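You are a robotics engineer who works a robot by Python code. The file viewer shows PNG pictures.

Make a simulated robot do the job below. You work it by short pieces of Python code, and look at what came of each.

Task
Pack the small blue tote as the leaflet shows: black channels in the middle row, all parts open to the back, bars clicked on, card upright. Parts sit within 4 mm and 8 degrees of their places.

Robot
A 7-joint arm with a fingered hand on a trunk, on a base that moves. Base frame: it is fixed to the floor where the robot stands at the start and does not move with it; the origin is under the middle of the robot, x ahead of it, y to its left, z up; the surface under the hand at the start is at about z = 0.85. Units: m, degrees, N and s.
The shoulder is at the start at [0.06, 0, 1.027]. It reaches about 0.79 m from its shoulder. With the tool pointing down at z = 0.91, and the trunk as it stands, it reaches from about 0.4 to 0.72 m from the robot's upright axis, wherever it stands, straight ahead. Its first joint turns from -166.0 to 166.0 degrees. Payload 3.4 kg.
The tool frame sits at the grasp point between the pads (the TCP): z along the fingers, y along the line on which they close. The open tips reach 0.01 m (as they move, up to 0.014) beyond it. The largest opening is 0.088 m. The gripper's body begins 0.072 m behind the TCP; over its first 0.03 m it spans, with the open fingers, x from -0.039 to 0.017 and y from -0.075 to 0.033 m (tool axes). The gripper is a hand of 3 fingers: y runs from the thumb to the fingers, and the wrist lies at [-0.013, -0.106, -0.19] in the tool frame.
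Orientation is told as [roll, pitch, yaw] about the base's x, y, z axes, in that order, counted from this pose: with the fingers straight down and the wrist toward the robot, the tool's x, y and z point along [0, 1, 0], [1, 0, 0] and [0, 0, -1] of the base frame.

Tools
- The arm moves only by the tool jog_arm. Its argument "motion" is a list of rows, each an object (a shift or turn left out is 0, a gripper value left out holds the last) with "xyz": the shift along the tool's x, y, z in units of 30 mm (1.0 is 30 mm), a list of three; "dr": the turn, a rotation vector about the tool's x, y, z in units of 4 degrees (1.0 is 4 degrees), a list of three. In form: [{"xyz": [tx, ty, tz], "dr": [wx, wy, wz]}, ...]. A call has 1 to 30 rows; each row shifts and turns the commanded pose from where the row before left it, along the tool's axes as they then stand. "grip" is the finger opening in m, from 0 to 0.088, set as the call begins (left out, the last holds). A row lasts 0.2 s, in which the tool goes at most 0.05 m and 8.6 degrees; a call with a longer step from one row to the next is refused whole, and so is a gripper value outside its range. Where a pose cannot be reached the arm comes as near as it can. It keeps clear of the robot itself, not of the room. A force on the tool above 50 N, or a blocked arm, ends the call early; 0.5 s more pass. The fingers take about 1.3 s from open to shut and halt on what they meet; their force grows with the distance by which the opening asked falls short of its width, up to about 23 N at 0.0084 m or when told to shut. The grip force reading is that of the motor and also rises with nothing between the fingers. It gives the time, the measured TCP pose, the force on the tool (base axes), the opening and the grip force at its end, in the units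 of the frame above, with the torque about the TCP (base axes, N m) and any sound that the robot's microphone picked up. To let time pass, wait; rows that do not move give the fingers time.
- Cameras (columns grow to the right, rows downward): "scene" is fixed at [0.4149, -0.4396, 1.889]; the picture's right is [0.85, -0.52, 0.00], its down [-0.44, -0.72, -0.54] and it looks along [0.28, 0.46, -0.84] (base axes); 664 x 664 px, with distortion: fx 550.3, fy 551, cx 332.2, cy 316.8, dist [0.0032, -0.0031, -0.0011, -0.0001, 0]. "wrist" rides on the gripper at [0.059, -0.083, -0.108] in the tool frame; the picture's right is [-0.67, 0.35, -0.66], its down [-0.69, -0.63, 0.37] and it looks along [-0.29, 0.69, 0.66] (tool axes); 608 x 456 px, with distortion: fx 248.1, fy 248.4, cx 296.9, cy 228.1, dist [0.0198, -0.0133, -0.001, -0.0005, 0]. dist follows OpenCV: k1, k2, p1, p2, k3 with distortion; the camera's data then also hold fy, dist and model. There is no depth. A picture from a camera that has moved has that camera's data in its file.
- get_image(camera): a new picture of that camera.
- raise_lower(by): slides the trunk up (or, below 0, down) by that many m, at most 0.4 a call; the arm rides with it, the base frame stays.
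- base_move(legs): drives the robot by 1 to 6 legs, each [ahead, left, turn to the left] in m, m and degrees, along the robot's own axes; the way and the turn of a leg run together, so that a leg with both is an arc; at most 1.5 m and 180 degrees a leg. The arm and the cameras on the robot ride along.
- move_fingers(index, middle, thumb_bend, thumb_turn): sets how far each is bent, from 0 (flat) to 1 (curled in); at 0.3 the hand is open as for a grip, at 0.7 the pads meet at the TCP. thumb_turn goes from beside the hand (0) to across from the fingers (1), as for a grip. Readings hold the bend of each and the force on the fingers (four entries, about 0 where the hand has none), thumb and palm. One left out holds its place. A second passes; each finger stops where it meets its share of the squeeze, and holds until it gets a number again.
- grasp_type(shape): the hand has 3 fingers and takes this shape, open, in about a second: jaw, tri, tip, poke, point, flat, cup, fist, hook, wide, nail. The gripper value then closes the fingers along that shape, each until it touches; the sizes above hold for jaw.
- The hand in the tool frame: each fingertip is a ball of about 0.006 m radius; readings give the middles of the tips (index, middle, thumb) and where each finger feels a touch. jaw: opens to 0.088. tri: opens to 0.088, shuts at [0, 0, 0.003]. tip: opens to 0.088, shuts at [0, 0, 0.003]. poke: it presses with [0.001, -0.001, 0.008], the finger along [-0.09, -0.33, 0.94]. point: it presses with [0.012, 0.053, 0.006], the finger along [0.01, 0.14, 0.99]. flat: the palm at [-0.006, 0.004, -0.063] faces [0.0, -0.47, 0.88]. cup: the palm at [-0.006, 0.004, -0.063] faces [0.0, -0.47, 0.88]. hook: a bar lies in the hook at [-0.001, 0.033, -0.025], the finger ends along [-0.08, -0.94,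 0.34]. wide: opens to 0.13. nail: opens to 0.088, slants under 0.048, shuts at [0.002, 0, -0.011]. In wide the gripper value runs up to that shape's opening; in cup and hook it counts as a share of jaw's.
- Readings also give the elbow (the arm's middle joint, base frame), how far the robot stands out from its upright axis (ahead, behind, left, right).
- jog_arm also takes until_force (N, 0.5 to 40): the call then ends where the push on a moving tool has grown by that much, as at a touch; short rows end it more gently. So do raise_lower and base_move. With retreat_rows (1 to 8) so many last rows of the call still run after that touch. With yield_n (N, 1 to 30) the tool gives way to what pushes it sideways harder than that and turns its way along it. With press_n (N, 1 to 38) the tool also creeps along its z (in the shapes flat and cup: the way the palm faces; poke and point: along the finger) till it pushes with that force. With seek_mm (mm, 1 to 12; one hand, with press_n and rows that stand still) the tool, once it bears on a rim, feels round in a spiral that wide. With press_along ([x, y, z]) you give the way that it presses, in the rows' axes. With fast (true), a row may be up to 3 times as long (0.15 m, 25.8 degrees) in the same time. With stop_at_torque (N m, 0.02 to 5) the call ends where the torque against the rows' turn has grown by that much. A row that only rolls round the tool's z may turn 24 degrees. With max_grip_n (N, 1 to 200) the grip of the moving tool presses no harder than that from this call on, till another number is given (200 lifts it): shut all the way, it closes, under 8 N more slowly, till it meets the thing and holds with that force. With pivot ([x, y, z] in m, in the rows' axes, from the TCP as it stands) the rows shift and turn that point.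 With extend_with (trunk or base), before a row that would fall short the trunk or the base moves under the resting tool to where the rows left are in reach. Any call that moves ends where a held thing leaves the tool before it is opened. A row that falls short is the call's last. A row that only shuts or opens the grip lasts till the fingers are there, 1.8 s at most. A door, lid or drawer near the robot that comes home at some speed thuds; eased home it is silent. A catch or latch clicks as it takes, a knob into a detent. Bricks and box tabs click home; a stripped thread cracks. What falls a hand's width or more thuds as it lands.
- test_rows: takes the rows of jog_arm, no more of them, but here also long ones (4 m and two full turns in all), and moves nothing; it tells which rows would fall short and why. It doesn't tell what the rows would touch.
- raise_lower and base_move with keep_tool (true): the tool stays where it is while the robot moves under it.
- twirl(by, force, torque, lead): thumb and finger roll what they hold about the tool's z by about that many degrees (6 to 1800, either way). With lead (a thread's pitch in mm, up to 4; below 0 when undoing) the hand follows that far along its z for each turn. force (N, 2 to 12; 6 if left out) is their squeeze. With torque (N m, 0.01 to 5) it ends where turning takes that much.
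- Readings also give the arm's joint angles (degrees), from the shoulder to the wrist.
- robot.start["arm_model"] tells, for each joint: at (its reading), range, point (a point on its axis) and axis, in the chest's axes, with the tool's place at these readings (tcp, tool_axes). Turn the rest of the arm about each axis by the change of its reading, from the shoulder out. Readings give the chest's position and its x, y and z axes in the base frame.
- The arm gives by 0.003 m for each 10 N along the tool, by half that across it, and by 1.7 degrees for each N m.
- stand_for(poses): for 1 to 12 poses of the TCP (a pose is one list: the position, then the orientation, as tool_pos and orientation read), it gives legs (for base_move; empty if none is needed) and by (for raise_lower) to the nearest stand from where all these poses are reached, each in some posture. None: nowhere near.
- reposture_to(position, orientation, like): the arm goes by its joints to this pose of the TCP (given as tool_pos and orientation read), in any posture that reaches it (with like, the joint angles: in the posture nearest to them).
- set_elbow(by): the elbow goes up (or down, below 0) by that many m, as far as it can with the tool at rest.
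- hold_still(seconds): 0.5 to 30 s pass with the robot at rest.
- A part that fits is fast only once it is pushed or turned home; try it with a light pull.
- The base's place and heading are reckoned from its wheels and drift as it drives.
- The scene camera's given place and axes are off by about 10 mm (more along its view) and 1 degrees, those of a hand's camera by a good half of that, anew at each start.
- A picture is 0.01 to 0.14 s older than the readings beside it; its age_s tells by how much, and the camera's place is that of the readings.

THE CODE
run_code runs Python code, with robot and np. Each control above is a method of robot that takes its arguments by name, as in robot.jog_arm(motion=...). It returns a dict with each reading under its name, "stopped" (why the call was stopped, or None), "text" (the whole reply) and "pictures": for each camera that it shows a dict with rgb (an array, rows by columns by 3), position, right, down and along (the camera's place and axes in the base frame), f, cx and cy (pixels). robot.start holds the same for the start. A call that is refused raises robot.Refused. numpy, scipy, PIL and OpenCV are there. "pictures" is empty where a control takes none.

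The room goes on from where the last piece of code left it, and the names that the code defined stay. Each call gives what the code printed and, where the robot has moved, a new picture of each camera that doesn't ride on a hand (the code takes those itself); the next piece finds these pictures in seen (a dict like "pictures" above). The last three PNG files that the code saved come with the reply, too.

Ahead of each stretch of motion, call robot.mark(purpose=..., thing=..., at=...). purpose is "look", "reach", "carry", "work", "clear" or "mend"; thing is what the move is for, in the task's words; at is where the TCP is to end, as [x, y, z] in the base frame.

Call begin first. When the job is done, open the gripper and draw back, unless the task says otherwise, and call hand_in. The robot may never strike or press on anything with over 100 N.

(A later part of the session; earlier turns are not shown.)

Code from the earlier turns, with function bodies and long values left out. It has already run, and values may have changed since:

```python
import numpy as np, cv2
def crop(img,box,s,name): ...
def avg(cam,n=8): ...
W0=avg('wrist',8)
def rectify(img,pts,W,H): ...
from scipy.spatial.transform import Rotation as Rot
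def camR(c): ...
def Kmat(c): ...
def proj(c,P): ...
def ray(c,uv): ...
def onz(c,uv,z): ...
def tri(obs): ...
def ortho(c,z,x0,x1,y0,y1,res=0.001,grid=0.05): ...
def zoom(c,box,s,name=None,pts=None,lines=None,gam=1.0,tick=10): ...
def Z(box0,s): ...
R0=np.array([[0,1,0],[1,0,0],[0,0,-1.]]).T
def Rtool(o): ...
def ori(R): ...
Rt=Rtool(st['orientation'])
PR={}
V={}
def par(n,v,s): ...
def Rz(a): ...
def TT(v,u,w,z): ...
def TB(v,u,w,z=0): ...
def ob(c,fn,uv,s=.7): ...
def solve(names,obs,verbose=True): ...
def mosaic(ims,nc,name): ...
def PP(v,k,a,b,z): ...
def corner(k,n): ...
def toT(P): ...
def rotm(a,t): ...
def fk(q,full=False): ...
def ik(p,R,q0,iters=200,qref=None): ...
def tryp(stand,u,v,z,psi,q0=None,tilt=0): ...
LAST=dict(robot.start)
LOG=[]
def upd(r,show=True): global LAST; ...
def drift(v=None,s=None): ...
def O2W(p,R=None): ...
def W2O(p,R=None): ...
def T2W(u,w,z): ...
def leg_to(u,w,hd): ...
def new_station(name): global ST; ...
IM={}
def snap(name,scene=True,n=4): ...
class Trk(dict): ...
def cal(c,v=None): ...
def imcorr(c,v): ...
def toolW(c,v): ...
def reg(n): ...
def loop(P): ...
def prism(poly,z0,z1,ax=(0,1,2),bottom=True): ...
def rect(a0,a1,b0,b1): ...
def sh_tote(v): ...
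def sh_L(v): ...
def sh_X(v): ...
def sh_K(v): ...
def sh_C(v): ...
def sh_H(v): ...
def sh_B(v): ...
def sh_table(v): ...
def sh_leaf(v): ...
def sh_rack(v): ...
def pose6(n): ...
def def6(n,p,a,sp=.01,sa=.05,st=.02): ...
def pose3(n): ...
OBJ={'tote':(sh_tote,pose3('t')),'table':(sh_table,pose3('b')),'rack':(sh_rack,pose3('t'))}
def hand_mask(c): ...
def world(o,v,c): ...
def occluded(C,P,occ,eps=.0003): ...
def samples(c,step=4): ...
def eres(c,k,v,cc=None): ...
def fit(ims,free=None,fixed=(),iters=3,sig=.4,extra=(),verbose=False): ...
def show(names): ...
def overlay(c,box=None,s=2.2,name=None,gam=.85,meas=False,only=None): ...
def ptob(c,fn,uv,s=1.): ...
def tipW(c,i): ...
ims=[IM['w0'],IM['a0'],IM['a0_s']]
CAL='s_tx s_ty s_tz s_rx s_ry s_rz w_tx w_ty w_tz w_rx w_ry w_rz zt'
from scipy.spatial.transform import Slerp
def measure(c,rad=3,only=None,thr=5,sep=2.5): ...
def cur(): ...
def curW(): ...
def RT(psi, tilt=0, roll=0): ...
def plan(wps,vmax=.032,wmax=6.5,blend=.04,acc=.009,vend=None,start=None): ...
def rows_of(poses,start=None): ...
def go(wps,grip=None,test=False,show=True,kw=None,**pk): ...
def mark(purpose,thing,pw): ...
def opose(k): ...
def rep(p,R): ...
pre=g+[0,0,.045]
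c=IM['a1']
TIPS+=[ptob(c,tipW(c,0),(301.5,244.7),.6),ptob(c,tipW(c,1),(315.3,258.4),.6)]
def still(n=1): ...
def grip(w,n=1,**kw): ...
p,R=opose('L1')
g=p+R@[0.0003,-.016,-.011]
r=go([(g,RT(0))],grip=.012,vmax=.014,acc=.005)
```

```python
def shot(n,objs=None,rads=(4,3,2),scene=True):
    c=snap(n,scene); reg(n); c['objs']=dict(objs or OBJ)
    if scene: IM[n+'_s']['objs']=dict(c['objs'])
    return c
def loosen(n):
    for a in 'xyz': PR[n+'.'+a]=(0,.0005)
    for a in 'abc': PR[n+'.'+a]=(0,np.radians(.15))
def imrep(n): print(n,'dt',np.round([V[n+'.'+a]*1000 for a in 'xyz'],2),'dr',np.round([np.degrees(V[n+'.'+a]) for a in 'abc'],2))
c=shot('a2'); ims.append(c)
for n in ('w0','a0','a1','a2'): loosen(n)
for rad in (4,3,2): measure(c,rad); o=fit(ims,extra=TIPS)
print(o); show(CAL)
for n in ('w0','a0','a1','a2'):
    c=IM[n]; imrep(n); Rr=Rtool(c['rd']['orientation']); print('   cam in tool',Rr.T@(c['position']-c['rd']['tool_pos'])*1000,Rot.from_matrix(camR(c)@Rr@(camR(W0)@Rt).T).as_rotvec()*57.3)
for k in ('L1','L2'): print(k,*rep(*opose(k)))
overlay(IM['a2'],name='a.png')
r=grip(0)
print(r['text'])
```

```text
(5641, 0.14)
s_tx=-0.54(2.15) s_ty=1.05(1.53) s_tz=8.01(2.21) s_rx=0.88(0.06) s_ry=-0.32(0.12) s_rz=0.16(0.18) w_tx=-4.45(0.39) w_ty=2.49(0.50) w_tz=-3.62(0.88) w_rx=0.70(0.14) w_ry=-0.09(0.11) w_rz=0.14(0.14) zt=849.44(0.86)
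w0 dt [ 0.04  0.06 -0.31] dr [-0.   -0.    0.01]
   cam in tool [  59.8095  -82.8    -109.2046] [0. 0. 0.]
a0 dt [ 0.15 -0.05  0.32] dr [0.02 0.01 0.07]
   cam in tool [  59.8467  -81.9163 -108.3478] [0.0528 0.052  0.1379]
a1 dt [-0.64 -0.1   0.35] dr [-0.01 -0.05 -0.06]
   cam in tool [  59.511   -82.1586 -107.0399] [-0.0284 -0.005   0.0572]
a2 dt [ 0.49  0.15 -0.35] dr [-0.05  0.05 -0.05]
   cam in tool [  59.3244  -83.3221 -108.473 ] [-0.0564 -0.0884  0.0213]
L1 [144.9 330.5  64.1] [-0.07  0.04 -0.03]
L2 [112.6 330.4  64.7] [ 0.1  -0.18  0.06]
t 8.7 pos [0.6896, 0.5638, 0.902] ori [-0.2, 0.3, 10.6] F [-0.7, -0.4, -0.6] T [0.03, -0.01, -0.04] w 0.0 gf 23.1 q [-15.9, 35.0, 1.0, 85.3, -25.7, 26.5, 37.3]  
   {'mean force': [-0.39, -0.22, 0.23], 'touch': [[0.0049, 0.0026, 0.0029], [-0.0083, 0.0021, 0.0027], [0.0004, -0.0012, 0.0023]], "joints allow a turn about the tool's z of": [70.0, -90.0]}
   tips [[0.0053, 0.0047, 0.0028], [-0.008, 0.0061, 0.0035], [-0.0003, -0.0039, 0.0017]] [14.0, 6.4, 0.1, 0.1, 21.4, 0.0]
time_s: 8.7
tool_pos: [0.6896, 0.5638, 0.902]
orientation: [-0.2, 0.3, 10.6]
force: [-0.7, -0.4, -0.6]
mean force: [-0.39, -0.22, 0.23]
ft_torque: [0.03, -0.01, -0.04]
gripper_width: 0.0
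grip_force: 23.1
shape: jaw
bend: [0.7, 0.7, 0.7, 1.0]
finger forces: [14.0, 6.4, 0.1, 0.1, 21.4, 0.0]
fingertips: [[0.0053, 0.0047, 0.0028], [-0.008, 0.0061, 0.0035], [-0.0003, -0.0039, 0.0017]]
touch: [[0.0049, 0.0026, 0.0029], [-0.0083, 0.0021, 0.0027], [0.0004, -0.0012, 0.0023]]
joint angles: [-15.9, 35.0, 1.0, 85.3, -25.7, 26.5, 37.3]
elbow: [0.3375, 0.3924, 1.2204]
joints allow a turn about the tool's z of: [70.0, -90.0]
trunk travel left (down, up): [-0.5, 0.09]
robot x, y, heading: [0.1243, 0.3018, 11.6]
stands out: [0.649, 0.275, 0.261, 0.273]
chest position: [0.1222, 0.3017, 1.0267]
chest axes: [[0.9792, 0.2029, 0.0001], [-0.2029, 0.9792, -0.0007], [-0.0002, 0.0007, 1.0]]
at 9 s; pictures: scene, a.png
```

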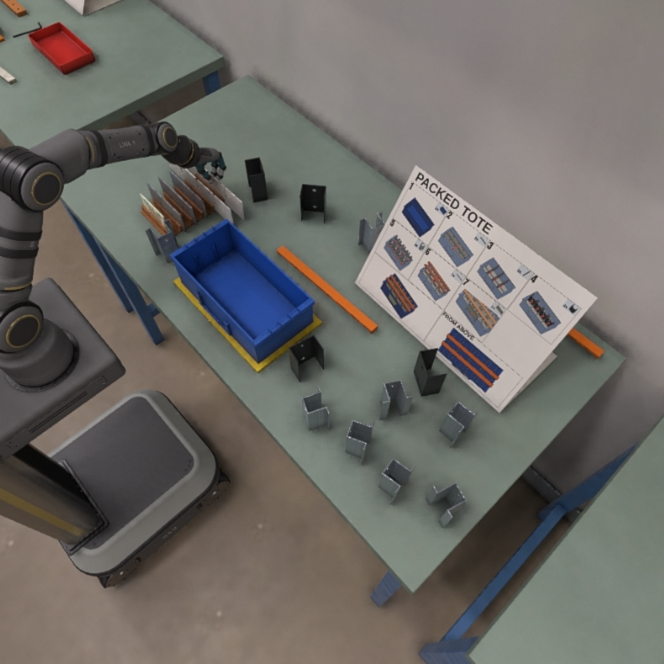

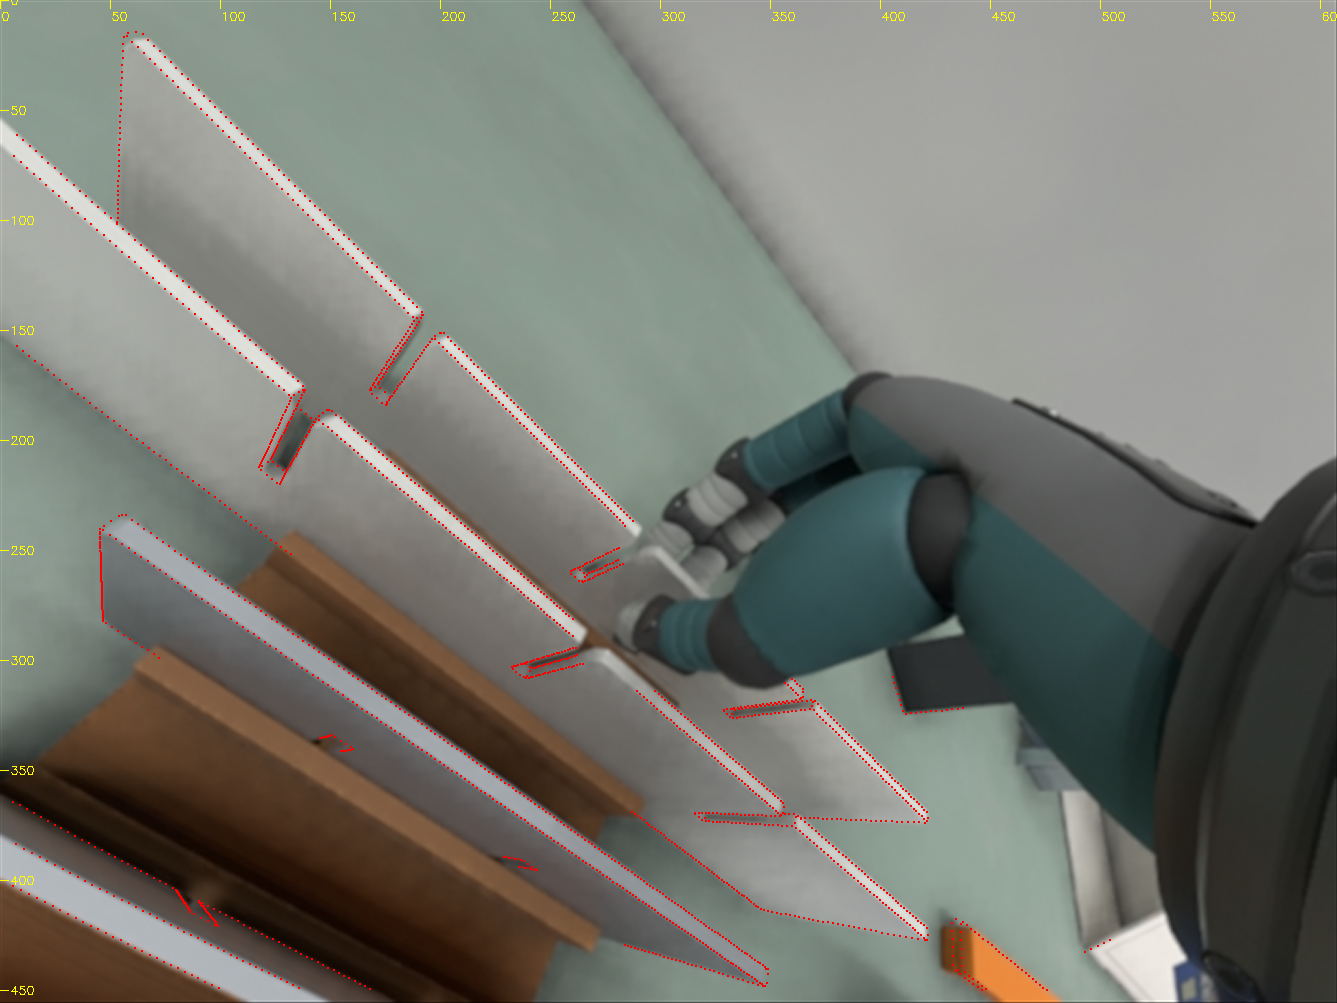

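```python
# one rigid hand-eye transform; tool pose of a picture = mean of the two noisy readings
CT=np.mean([Rtool(IM[n]['rd']['orientation']).T@(IM[n]['position']-IM[n]['rd']['tool_pos']) for n in ('w0','a0','a1','a2')],0)
CR=Rot.from_matrix([camR(IM[n])@Rtool(IM[n]['rd']['orientation']) for n in ('w0','a0','a1','a2')]).mean().as_matrix()
def rigid(c):
    rd=c['rd']; R1=Rtool(rd['orientation']); R2=camR(c).T@CR; R=Rot.from_matrix([R1,R2]).mean().as_matrix()
    p=(np.array(rd['tool_pos'])+c['position']-R@CT)/2
    c['raw']=(c['position'].copy(),camR(c),rd['tool_pos'],rd['orientation'])
    rd['tool_pos']=list(p); rd['orientation']=list(ori(R)); c['position']=p+R@CT; Rc=CR@R.T; c['right'],c['down'],c['along']=Rc; c['_R']=Rc
    if c['nm']+'_s' in IM: IM[c['nm']+'_s']['rd']=rd
def shot(n,objs=None,scene=True):
    c=snap(n,scene); reg(n); rigid(c); c['objs']=dict(objs or OBJ)
    for a in 'abc': PR[n+'.'+a]=(0,np.radians(.08))
    if scene: IM[n+'_s']['objs']=dict(c['objs'])
    return c
for n in ('w0','a0','a1','a2'):
    rigid(IM[n])
    for a in 'xyz': PR[n+'.'+a]=(0,.0004)
    for a in 'abc': PR[n+'.'+a]=(0,np.radians(.08))
print(fit(ims,extra=TIPS)); show(CAL)
for n in ('w0','a0','a1','a2'): imrep(n)
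Rh0=np.array([[0,1,0],[1,0,0],[0,0,-1.]])  # object axes in the tool frame for yaw 0
def hold(n,shape,p_obj,R_obj,tool=None,sp=.004,sa=.1):
    """object rides in the hand: params n+xyzapq in the tool frame"""
    pt_,Rt_=tool or curW(); p=Rt_.T@(p_obj-pt_); Rb=Rt_.T@R_obj
    for k,val,s in zip('xyzapq',list(p)+[0,0,0],[sp]*3+[sa]*3): V.pop(n+k,None); par(n+k,val,s)
    def rel(v): return np.array([v[n+'x'],v[n+'y'],v[n+'z']]),Rb@Rot.from_rotvec([v[n+'p'],v[n+'q'],v[n+'a']]).as_matrix()
    def pose(v,c):
        a,B=rel(v); p,R=toolW(c,v) if c is not None else curW(); return p+R@a,R@B
    pose.rel=rel
    return (shape,pose)
OBJ['L1']=hold('hL1',sh_L,*opose('L1'))
p,R=curW(); above=T2W(.0245,-.016,.165)
mark('carry','long divider',T2W(.0245,-.016,.053))
r=go([(p+[0,0,.045],R)],vmax=.012,acc=.005,vend=.012,show=False)
r=go([(p+[0,0,.13],R),(above+[0,0,.018],RT(0)),(above,RT(0))],blend=.05)
print(r['fingertips'],r['finger forces'])
c=shot('a3'); overlay(c,name='a.png')
```

```text
(5641, 0.142)
s_tx=-0.20(1.90) s_ty=1.08(1.46) s_tz=8.39(1.94) s_rx=0.88(0.06) s_ry=-0.29(0.10) s_rz=0.18(0.15) w_tx=-4.92(0.34) w_ty=2.58(0.45) w_tz=-3.77(0.86) w_rx=0.67(0.12) w_ry=-0.08(0.08) w_rz=0.14(0.11) zt=849.06(0.80)
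w0 dt [ 0.03  0.04 -0.09] dr [ 0.01 -0.02  0.  ]
a0 dt [0.15 0.05 0.2 ] dr [-0.    0.02  0.07]
a1 dt [-0.41 -0.04 -0.11] dr [ 0.01 -0.02 -0.04]
a2 dt [ 0.26 -0.    0.  ] dr [-0.02  0.02 -0.05]
t 14.2 pos [0.635, 0.2157, 1.0113] ori [0.3, 0.0, 10.9] F [0.9, -0.1, 0.2] T [-0.02, -0.03, 0.0] w 0.0 gf 23.1 q [31.8, 8.5, -0.2, 102.3, 29.3, 40.1, -48.8]  
   {'touch': [[0.0058, 0.0027, 0.003], [-0.0078, 0.0012, 0.0023], [0.0006, -0.0011, 0.0021]], "joints allow a turn about the tool's z of": [150.0, -100.0]}
   rows 18 err mm [ 1.7 -1.2 -2.8] deg [ 0.29  0.06 -0.03] T-frame [ 26.  -17.5 162.2]
[[0.0053, 0.0047, 0.0028], [-0.0075, 0.0047, 0.0033], [0.0009, -0.0046, 0.0019]] [14.7, 6.6, 0.0, 0.1, 21.4, 0.0]
at 14 s; pictures: scene, a.png
```

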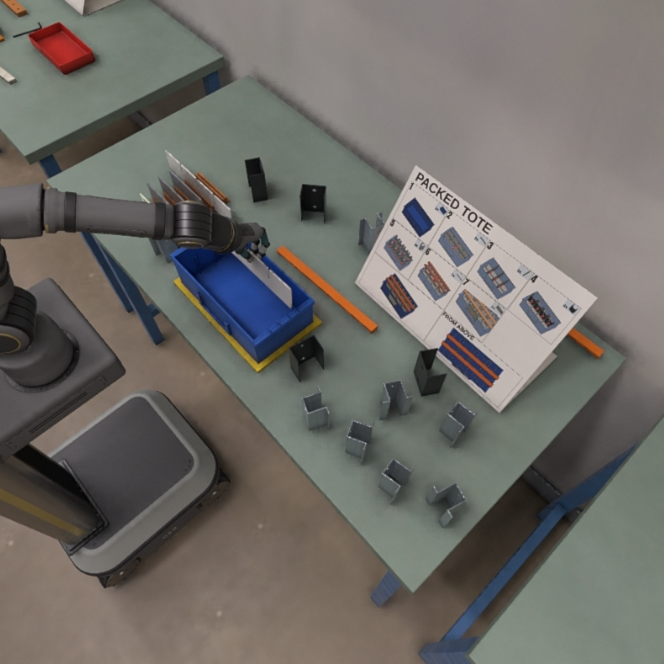

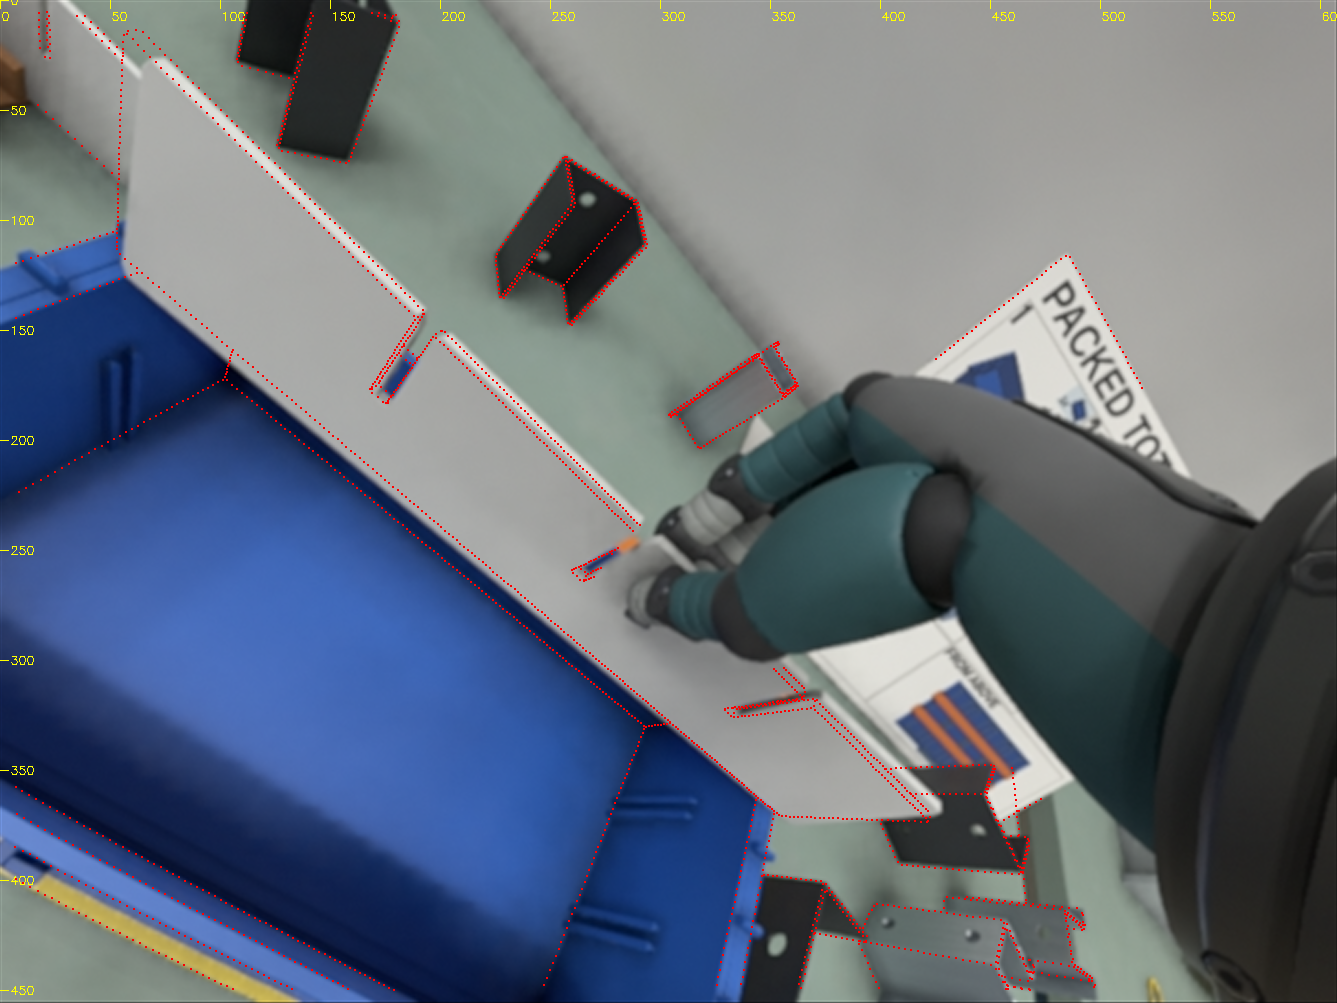

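```python
for l in LOG[-5:]: print(l['time_s'],l['tool_pos'],l['orientation'],l['chest position'])
c=IM['a3']; cs_=IM['a3_s']
def LP_(k,c,a,b,z):
    def f(v):
        p,R=c['objs'][k][1](v,c); return p+R@np.array([a,b*v['LL']/2,z*v['LH']])
    return f
z=Z((0,0),2.2)
ini=[ptob(c,LP_('L1',c,0,1,0),z(155,57),2),ptob(c,LP_('L1',c,-.0015,1,-1),z(122,272)),ptob(c,LP_('L1',c,0,-1,0),z(943,808)),ptob(c,LP_('L1',c,-.0015,-1,-1),z(782,816))]
print(fit([],free=lambda n:n.startswith('hL1'),extra=ini,iters=5)); show(['hL1'+a for a in 'xyzapq'])
ims.append(c)
for rad in (4,3,2,2):
    measure(c,rad); measure(cs_,2,only=['L1']); o=fit(ims+[cs_],extra=TIPS)
print(o); show(CAL); show(['hL1'+a for a in 'xyzapq']); imrep('a3'); show('tx ty ta Lo Wo H tw lip fl LL LH LP LN')
print('L1',rep(*c['objs']['L1'][1](V,c)),'tool',rep(*toolW(c,V)))
overlay(c,name='a.png')
mosaic([zoom(cal(c),(0,100,100,220),7,gam=.6),zoom(cal(c),(250,340,370,456),7,gam=.6)],2,'b.png')
overlay(cs_,(160,190,340,380),6.5,'c.png',gam=.7)
```

```text
5.5 [0.6888, 0.5647, 0.9461] [0.1, -0.1, 11.2] [0.1222, 0.3018, 1.0267]
7.1 [0.6898, 0.5641, 0.9023] [-0.2, 0.3, 10.7] [0.1222, 0.3018, 1.0267]
8.7 [0.6896, 0.5638, 0.902] [-0.2, 0.3, 10.6] [0.1222, 0.3017, 1.0267]
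10.2 [0.692, 0.5653, 0.9491] [-0.2, 0.2, 10.7] [0.1222, 0.3018, 1.0267]
14.2 [0.635, 0.2157, 1.0113] [0.3, 0.0, 10.9] [0.1218, 0.3002, 1.0265]
(8, 0.461)
hL1x=12.84(2.04) hL1y=1.77(0.71) hL1z=-11.15(0.85) hL1a=0.85(0.55) hL1p=-0.51(0.73) hL1q=2.99(0.76)
(6548, 0.151)
s_tx=-0.42(1.54) s_ty=1.21(1.32) s_tz=9.19(1.49) s_rx=0.86(0.06) s_ry=-0.29(0.08) s_rz=0.17(0.10) w_tx=-5.05(0.30) w_ty=2.69(0.34) w_tz=-3.90(0.81) w_rx=0.63(0.07) w_ry=-0.11(0.06) w_rz=0.15(0.07) zt=849.55(0.69)
hL1x=12.98(0.42) hL1y=1.26(0.57) hL1z=-12.24(0.60) hL1a=0.60(0.11) hL1p=-0.98(0.09) hL1q=4.07(0.22)
a3 dt [-0.01  0.12  0.07] dr [-0.02 -0.02 -0.05]
tx=607.78(0.79) ty=233.79(0.67) ta=11.01(0.12) Lo=140.34(0.21) Wo=75.97(0.13) H=99.89(0.27) tw=3.54(0.06) lip=8.05(0.13) fl=4.11(0.37) LL=271.61(0.46) LH=59.15(0.28) LP=69.16(0.12) LN=4.72(0.06)
L1 (array([ 26.4,  -5.3, 174.3]), array([-0.53,  3.72,  0.75])) tool (array([ 25.1, -18.2, 162. ]), array([179.91,  -0.26,  89.82]))
at 14 s; pictures: a.png, b.png, c.png
```

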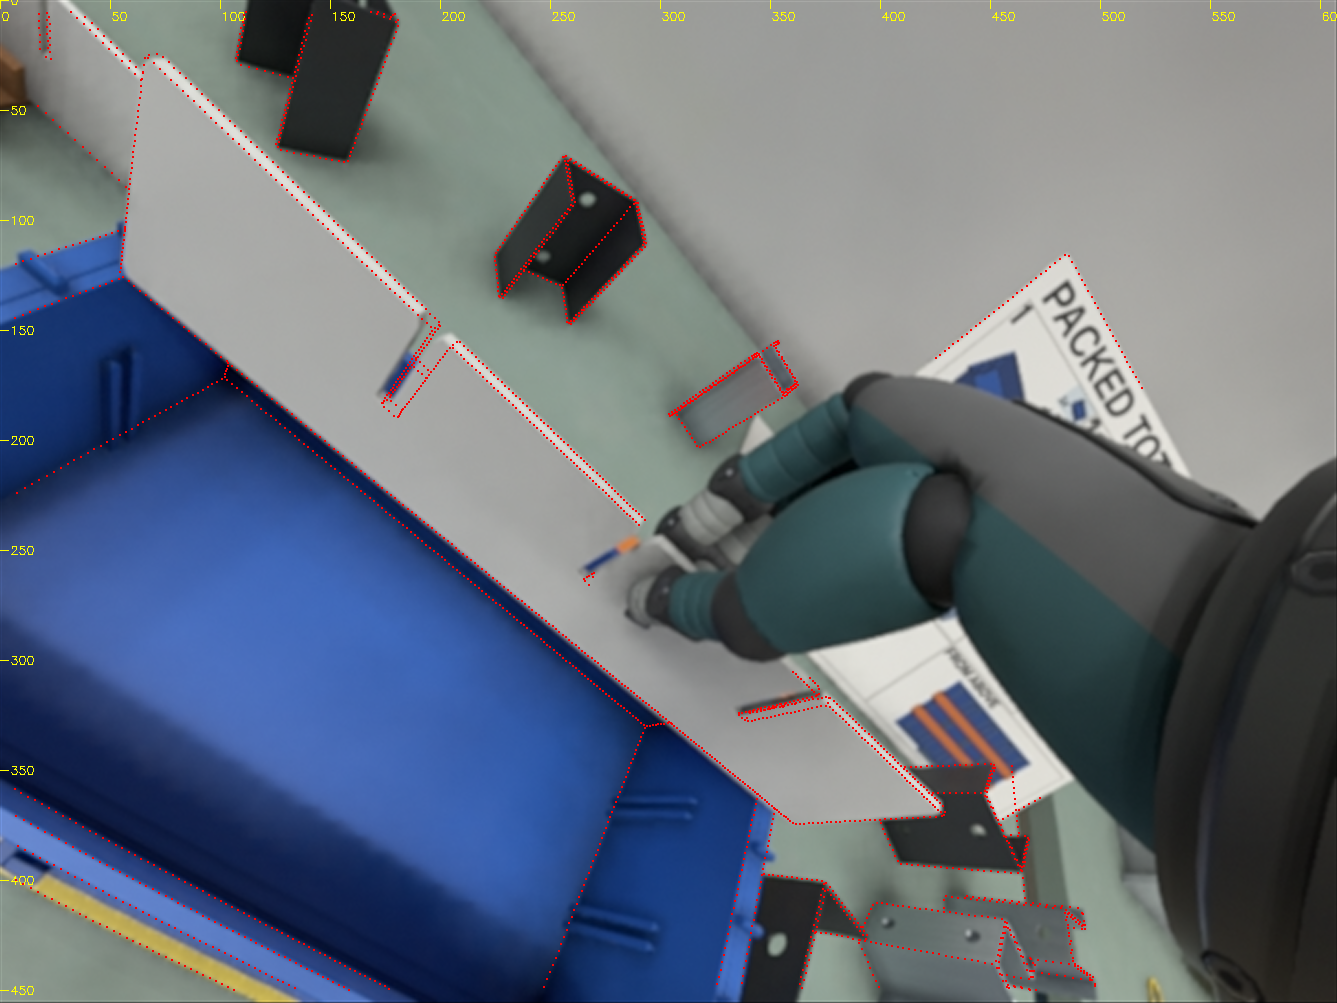

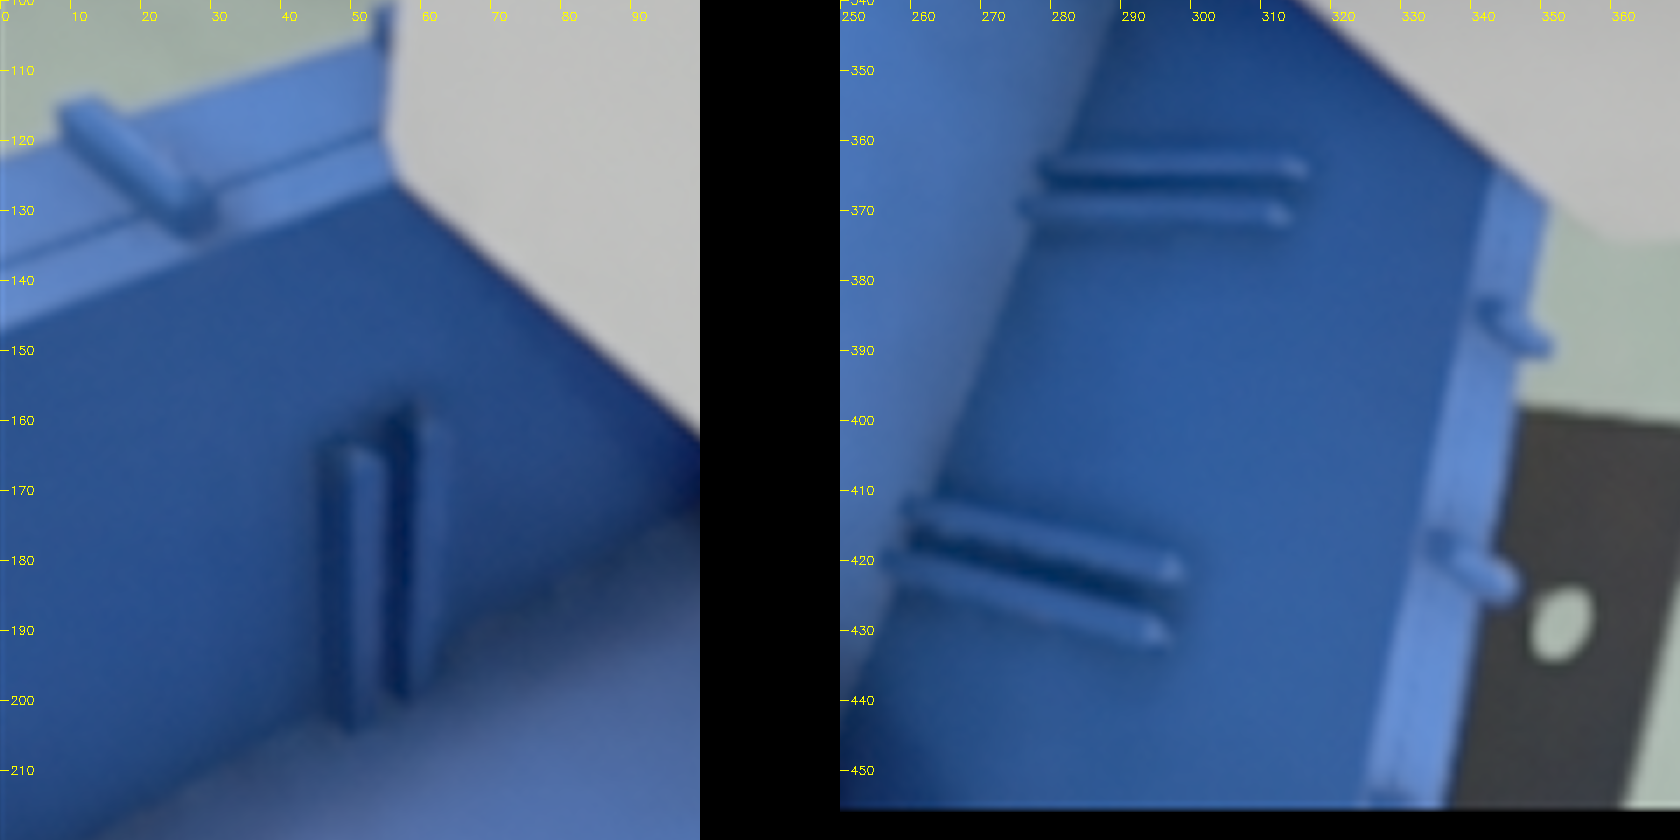

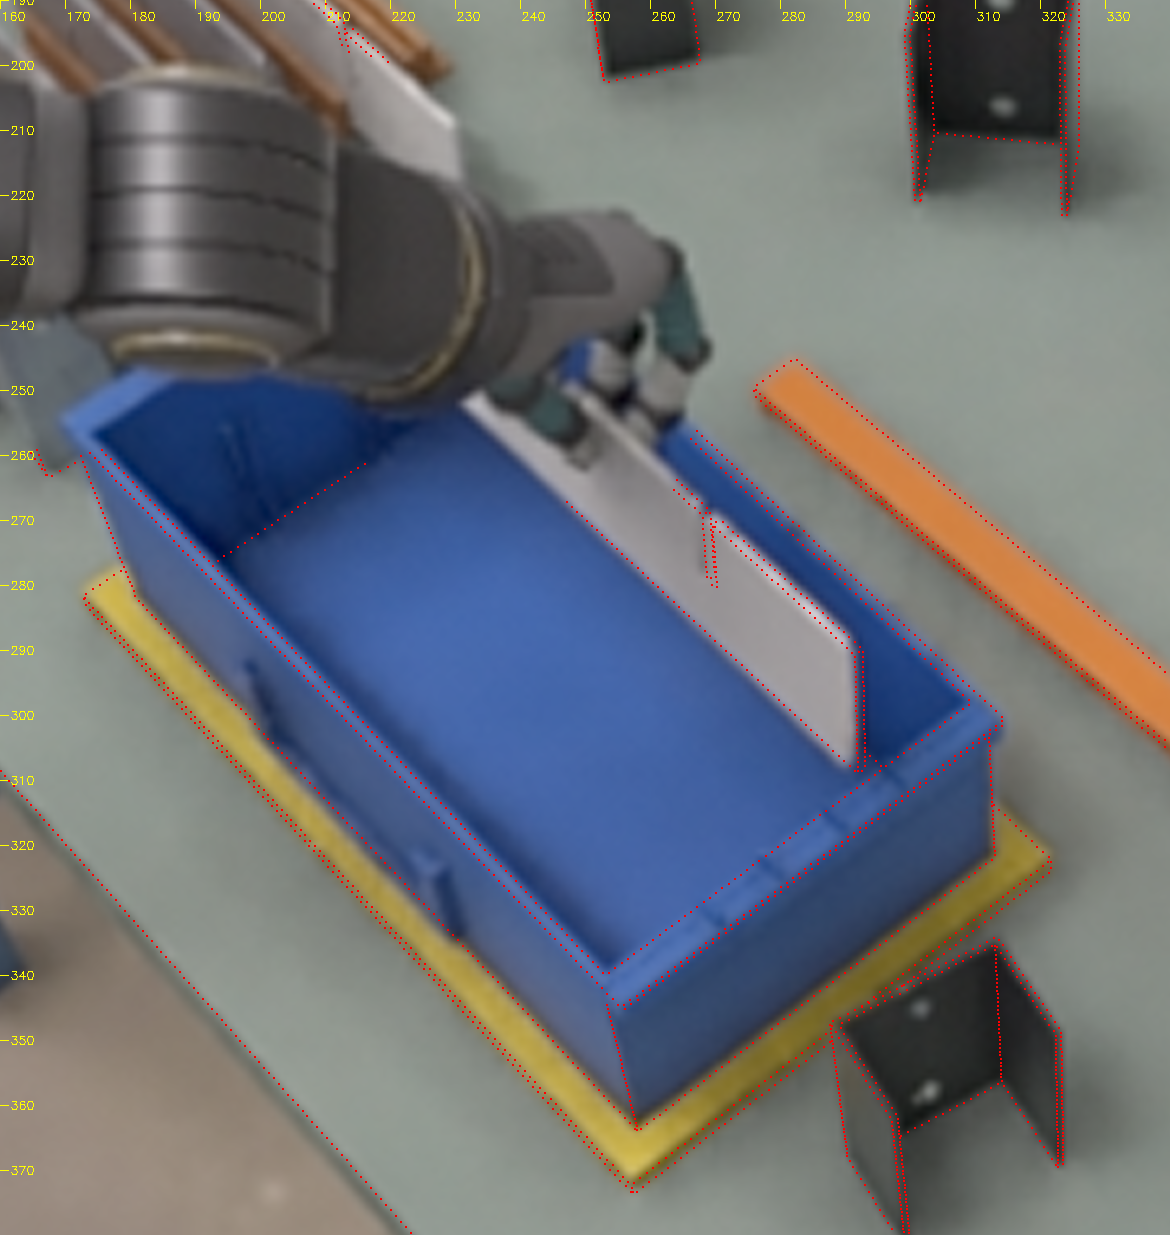

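```python
def T4(p,R): M=np.eye(4);M[:3,:3]=R;M[:3,3]=p;return M
meas=[T4(l['tool_pos'],Rtool(l['orientation'])) for l in LOG[-6:]]
def tg(M,e,ea): return T4(M[:3,3]-np.array(e)/1000,Rot.from_rotvec(-np.radians(ea)).as_matrix()@M[:3,:3])
tgs=[tg(meas[1],[-.6,.8,-.1],[.12,-.08,.23]),tg(meas[2],[0,.1,.3],[-.25,.26,-.17]),meas[2],T4(meas[3][:3,3]+[0,0,.045],meas[3][:3,:3]),tg(meas[5],[1.7,-1.2,-2.8],[.29,.06,-.03])]
C=meas[0].copy()
for i,t in enumerate(tgs):
    C=C@np.linalg.inv(meas[i])@t; M=meas[i+1]
    print('meas-cmd',((M[:3,3]-C[:3,3])*1000).round(1),(Rot.from_matrix(M[:3,:3]@C[:3,:3].T).as_rotvec()*57.3).round(2))
CMD=C
zoom(cal(c),(40,10,220,200),6,'a.png',gam=1.3); zoom(cal(c),(240,220,450,400),6,'b.png',gam=1.3)
zoom(cal(IM['a2']),(30,0,230,200),6,'c.png',gam=1.3)
```

```text
meas-cmd [-0.6  0.8 -0.1] [ 0.12 -0.08  0.23]
meas-cmd [-0.5  1.   0.2] [-0.13  0.18  0.06]
meas-cmd [-0.7  0.7 -0.1] [-0.13  0.18 -0.04]
meas-cmd [1.8 2.3 2. ] [-0.11  0.08  0.06]
meas-cmd [ 4.   1.2 -0. ] [0.18 0.14 0.03]
at 14 s; pictures: a.png, b.png, c.png
```

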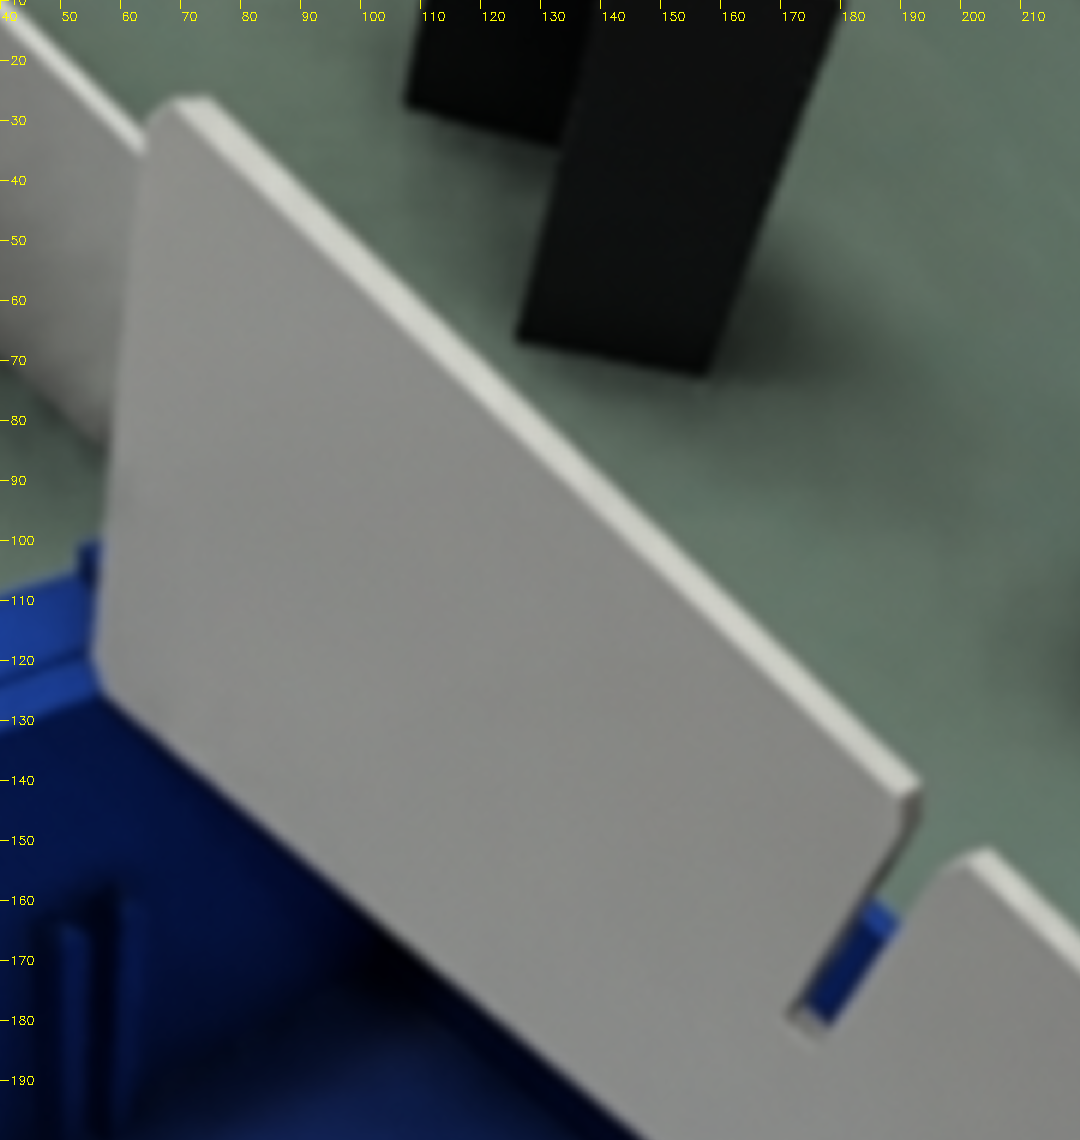

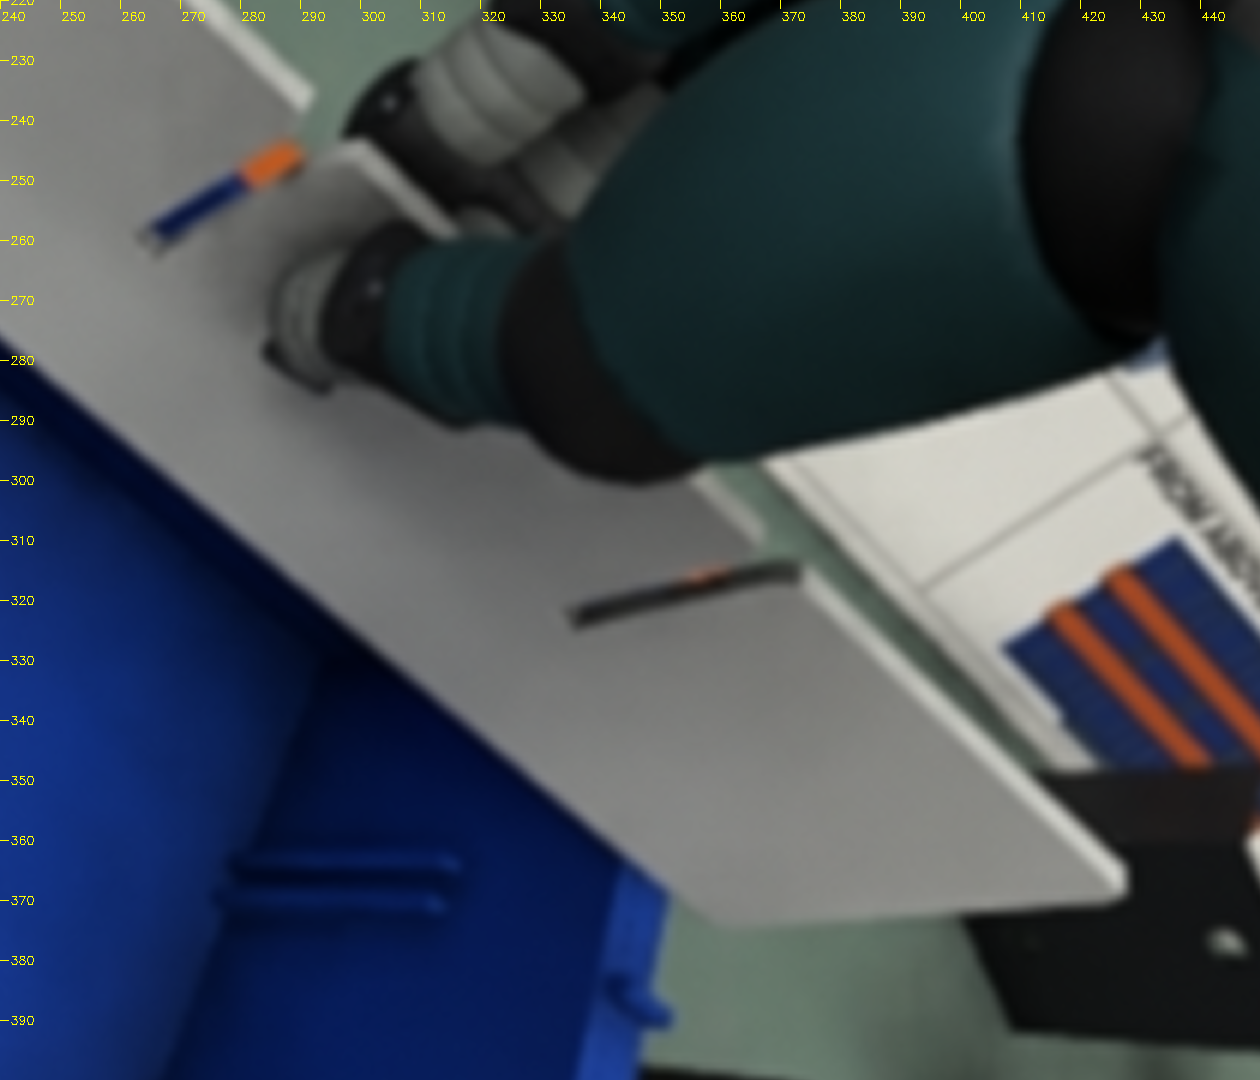

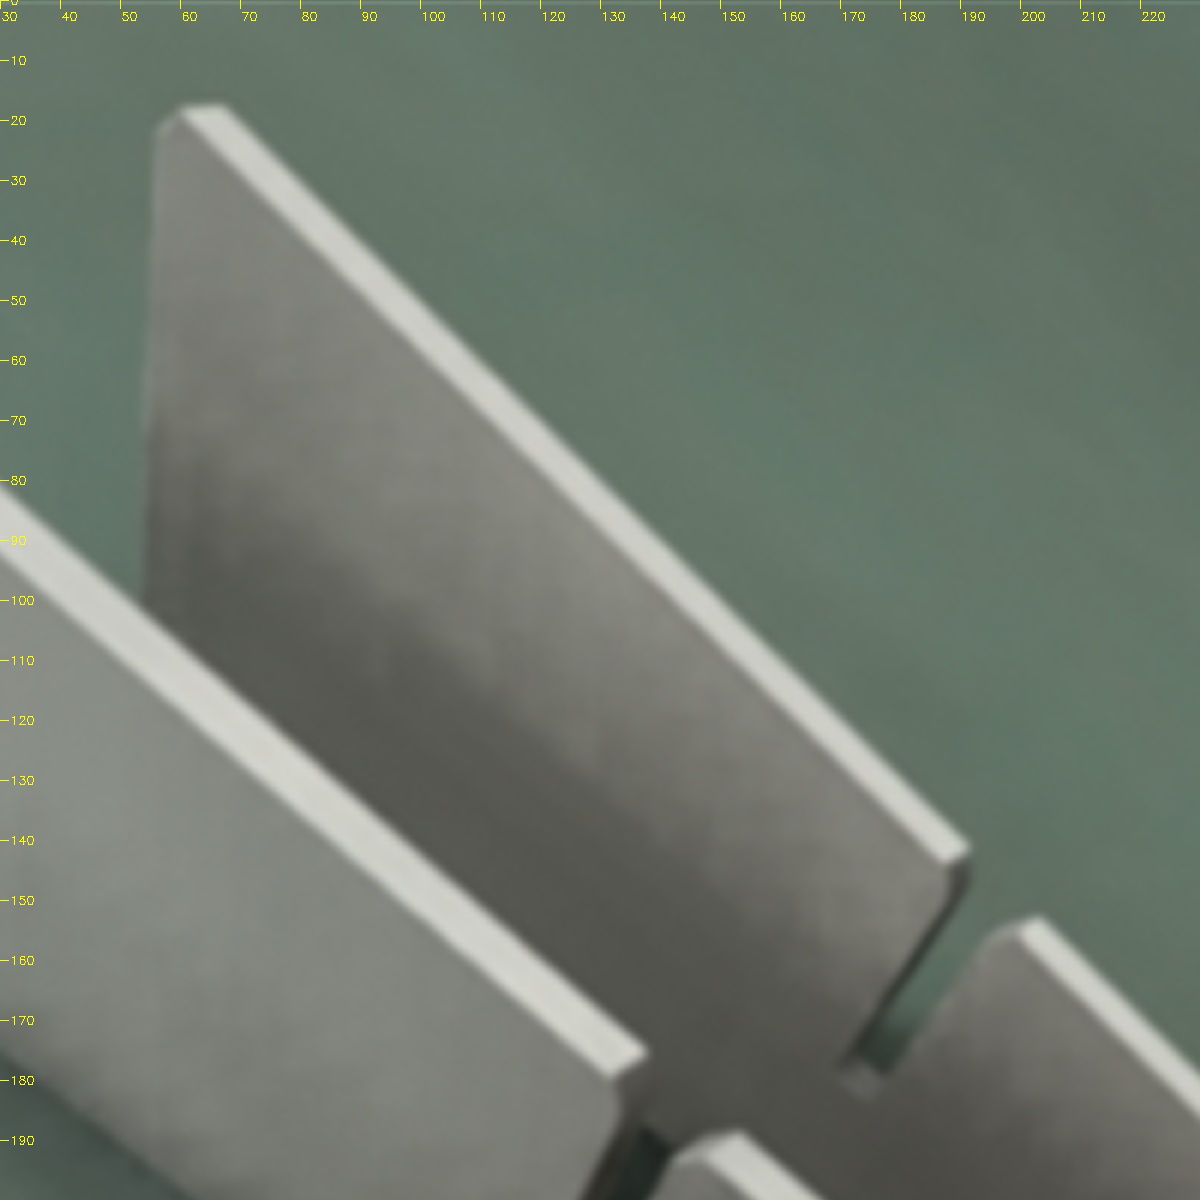

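```python
for n,val,s in [('LC',.002,.001),('LM',.0013,.0007),('LMz',.003,.001)]: par(n,val,s)
V['LN']=.0042; V['LD']=.030
def _L(v):
    L,H,T,P,N,D,C,M,Mz=[v[k] for k in ('LL','LH','LT','LP','LN','LD','LC','LM','LMz')]
    poly=[(-L/2,-H+C),(-L/2+C,-H),(L/2-C,-H),(L/2,-H+C),(L/2,-C),(L/2-C,0)]
    for c in (P,0,-P): poly+=[(c+N/2+M,0),(c+N/2,-Mz),(c+N/2,-D),(c-N/2,-D),(c-N/2,-Mz),(c-N/2-M,0)]
    poly+=[(-L/2+C,0),(-L/2,-C)]
    e=[-L/2,-P-N/2,-P+N/2,-N/2,N/2,P-N/2,P+N/2,L/2]
    return prism(poly,-T/2,T/2,(1,2,0)),[(-T/2,T/2,-L/2,L/2,-H,-D)]+[(-T/2,T/2,e[i],e[i+1],-D,0) for i in (0,2,4,6)]
sh_L.__code__=_L.__code__
def OP(k,c,fn):
    def f(v):
        p,R=c['objs'][k][1](v,c); return p+R@np.array(fn(v))
    return f
c=IM['a3']
def npt(i,s,top): return lambda v:(-v['LT']/2,i*v['LP']+s*(v['LN']/2+(v['LM'] if top else 0)),0 if top else -v['LD'])
ini=[ptob(c,OP('L1',c,npt(*a)),uv,.5) for a,uv in [((1,1,1),(189.7,142.8)),((1,-1,1),(201.3,152.8)),((1,1,0),(171.2,179.2)),((1,-1,0),(176.2,183.3)),((0,1,1),(289.7,238.7)),((0,-1,1),(297.5,245)),((0,1,0),(263,259.2)),((0,-1,0),(266.2,262.5)),((-1,-1,1),(373.3,317.2)),((-1,-1,0),(335.8,324.7))]]
ini+=[ptob(c,OP('L1',c,lambda v:(-.0015,v['LL']/2-v['LC'],0)),(69,26.6),.5),ptob(c,OP('L1',c,lambda v:(-.0015,v['LL']/2-v['LC'],-v['LH'])),(57.3,126),.5),ptob(c,OP('L1',c,lambda v:(-.0015,-v['LL']/2,-v['LC'])),(425,370.5),.7)]
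print(fit([],free=lambda n:n.startswith('hL1'),extra=ini,iters=6)); show(['hL1'+a for a in 'xyzapq']); print([f(V).round(1) for f in ini])
for rad in (3,2,2):
    for k in ims: measure(k,rad)
    measure(cs_,2,only=['L1']); o=fit(ims+[cs_],extra=TIPS)
print(o); show(CAL); show(['hL1'+a for a in 'xyzapq']); imrep('a3'); show('tx ty ta Lo Wo H tw lip fl LL LH LP LN LD LC LM LMz XL XH XP')
print('L1',rep(*c['objs']['L1'][1](V,c)),'tool',rep(*toolW(c,V)))
overlay(c,(0,0,456,456),2.8,name='a.png')
cc=cal(c)
def onv(c,uv,w):
    d=ray(c,uv)@Rz(V['ta']); o=toT(c['position'])[0]; return (o+d*((w-o[1])/d[:,1])[:,None])*1000
Li=V['Lo']-V['tw']
zl=Z((0,100),7); zr=Z((250,340),7)
print('left ribs',onv(cc,[zl(368,460),zl(428,425),zl(355,725),zl(413,695)],Li-.004), onv(cc,[zl(320,445),zl(385,415)],Li))
print('right ribs',onv(cc,[zr(1295-840,168),zr(1278-840,215),zr(1170-840,570),zr(1155-840,632)],-Li+.004))
```

```text
(26, 0.814)
hL1x=16.90(0.12) hL1y=2.62(0.15) hL1z=-10.86(0.15) hL1a=-0.33(0.09) hL1p=-1.87(0.10) hL1q=4.68(0.28)
[array([-0.3, -1.4]), array([-0.7,  0.4]), array([-2.7, -1.1]), array([-0.1,  1.8]), array([ 1.8, -0.6]), array([3. , 2.8]), array([-3.5, -0.8]), array([-0.3,  1. ]), array([0. , 0.2]), array([0.8, 0.2]), array([0.4, 1.2]), array([ 0.6, -2. ]), array([-0.3, -1.8])]
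(6581, 0.138)
s_tx=-1.05(1.55) s_ty=1.74(1.32) s_tz=8.91(1.49) s_rx=0.84(0.06) s_ry=-0.32(0.08) s_rz=0.17(0.10) w_tx=-5.02(0.30) w_ty=2.64(0.34) w_tz=-3.86(0.81) w_rx=0.65(0.07) w_ry=-0.11(0.06) w_rz=0.14(0.07) zt=849.44(0.69)
hL1x=16.91(0.38) hL1y=2.36(0.56) hL1z=-11.01(0.59) hL1a=-0.49(0.09) hL1p=-2.06(0.07) hL1q=4.50(0.18)
a3 dt [-0.01  0.04  0.01] dr [-0.02 -0.02 -0.06]
tx=607.87(0.79) ty=233.75(0.68) ta=11.00(0.12) Lo=140.39(0.21) Wo=75.98(0.13) H=99.86(0.27) tw=3.53(0.06) lip=8.06(0.13) fl=4.15(0.37) LL=271.67(0.44) LH=59.34(0.26) LP=68.89(0.12) LN=3.82(0.05) LD=30.42(0.16) LC=1.39(0.16) LM=1.32(0.06) LMz=2.75(0.38) XL=142.84(0.36) XH=58.93(0.74) XP=24.44(0.17)
L1 (array([ 27.5,  -1.3, 173.1]), array([-1.64,  4.13, -0.38])) tool (array([ 25.1, -18.2, 162. ]), array([179.9 ,  -0.25,  89.83]))
left ribs [[ 21.4603 132.8571  65.7812]
 [ 27.237  132.8571  67.104 ]
 [ 20.335  132.8571   7.8822]
 [ 27.1962 132.8571   7.136 ]] [[ 20.6755 136.8571  63.4826]
 [ 26.8837 136.8571  63.5886]]
right ribs [[  27.0866 -132.8571   67.1009]
 [  20.6318 -132.8571   66.4317]
 [ -21.6356 -132.8571   65.6789]
 [ -27.9361 -132.8571   66.2443]]
at 14 s; pictures: a.png
```

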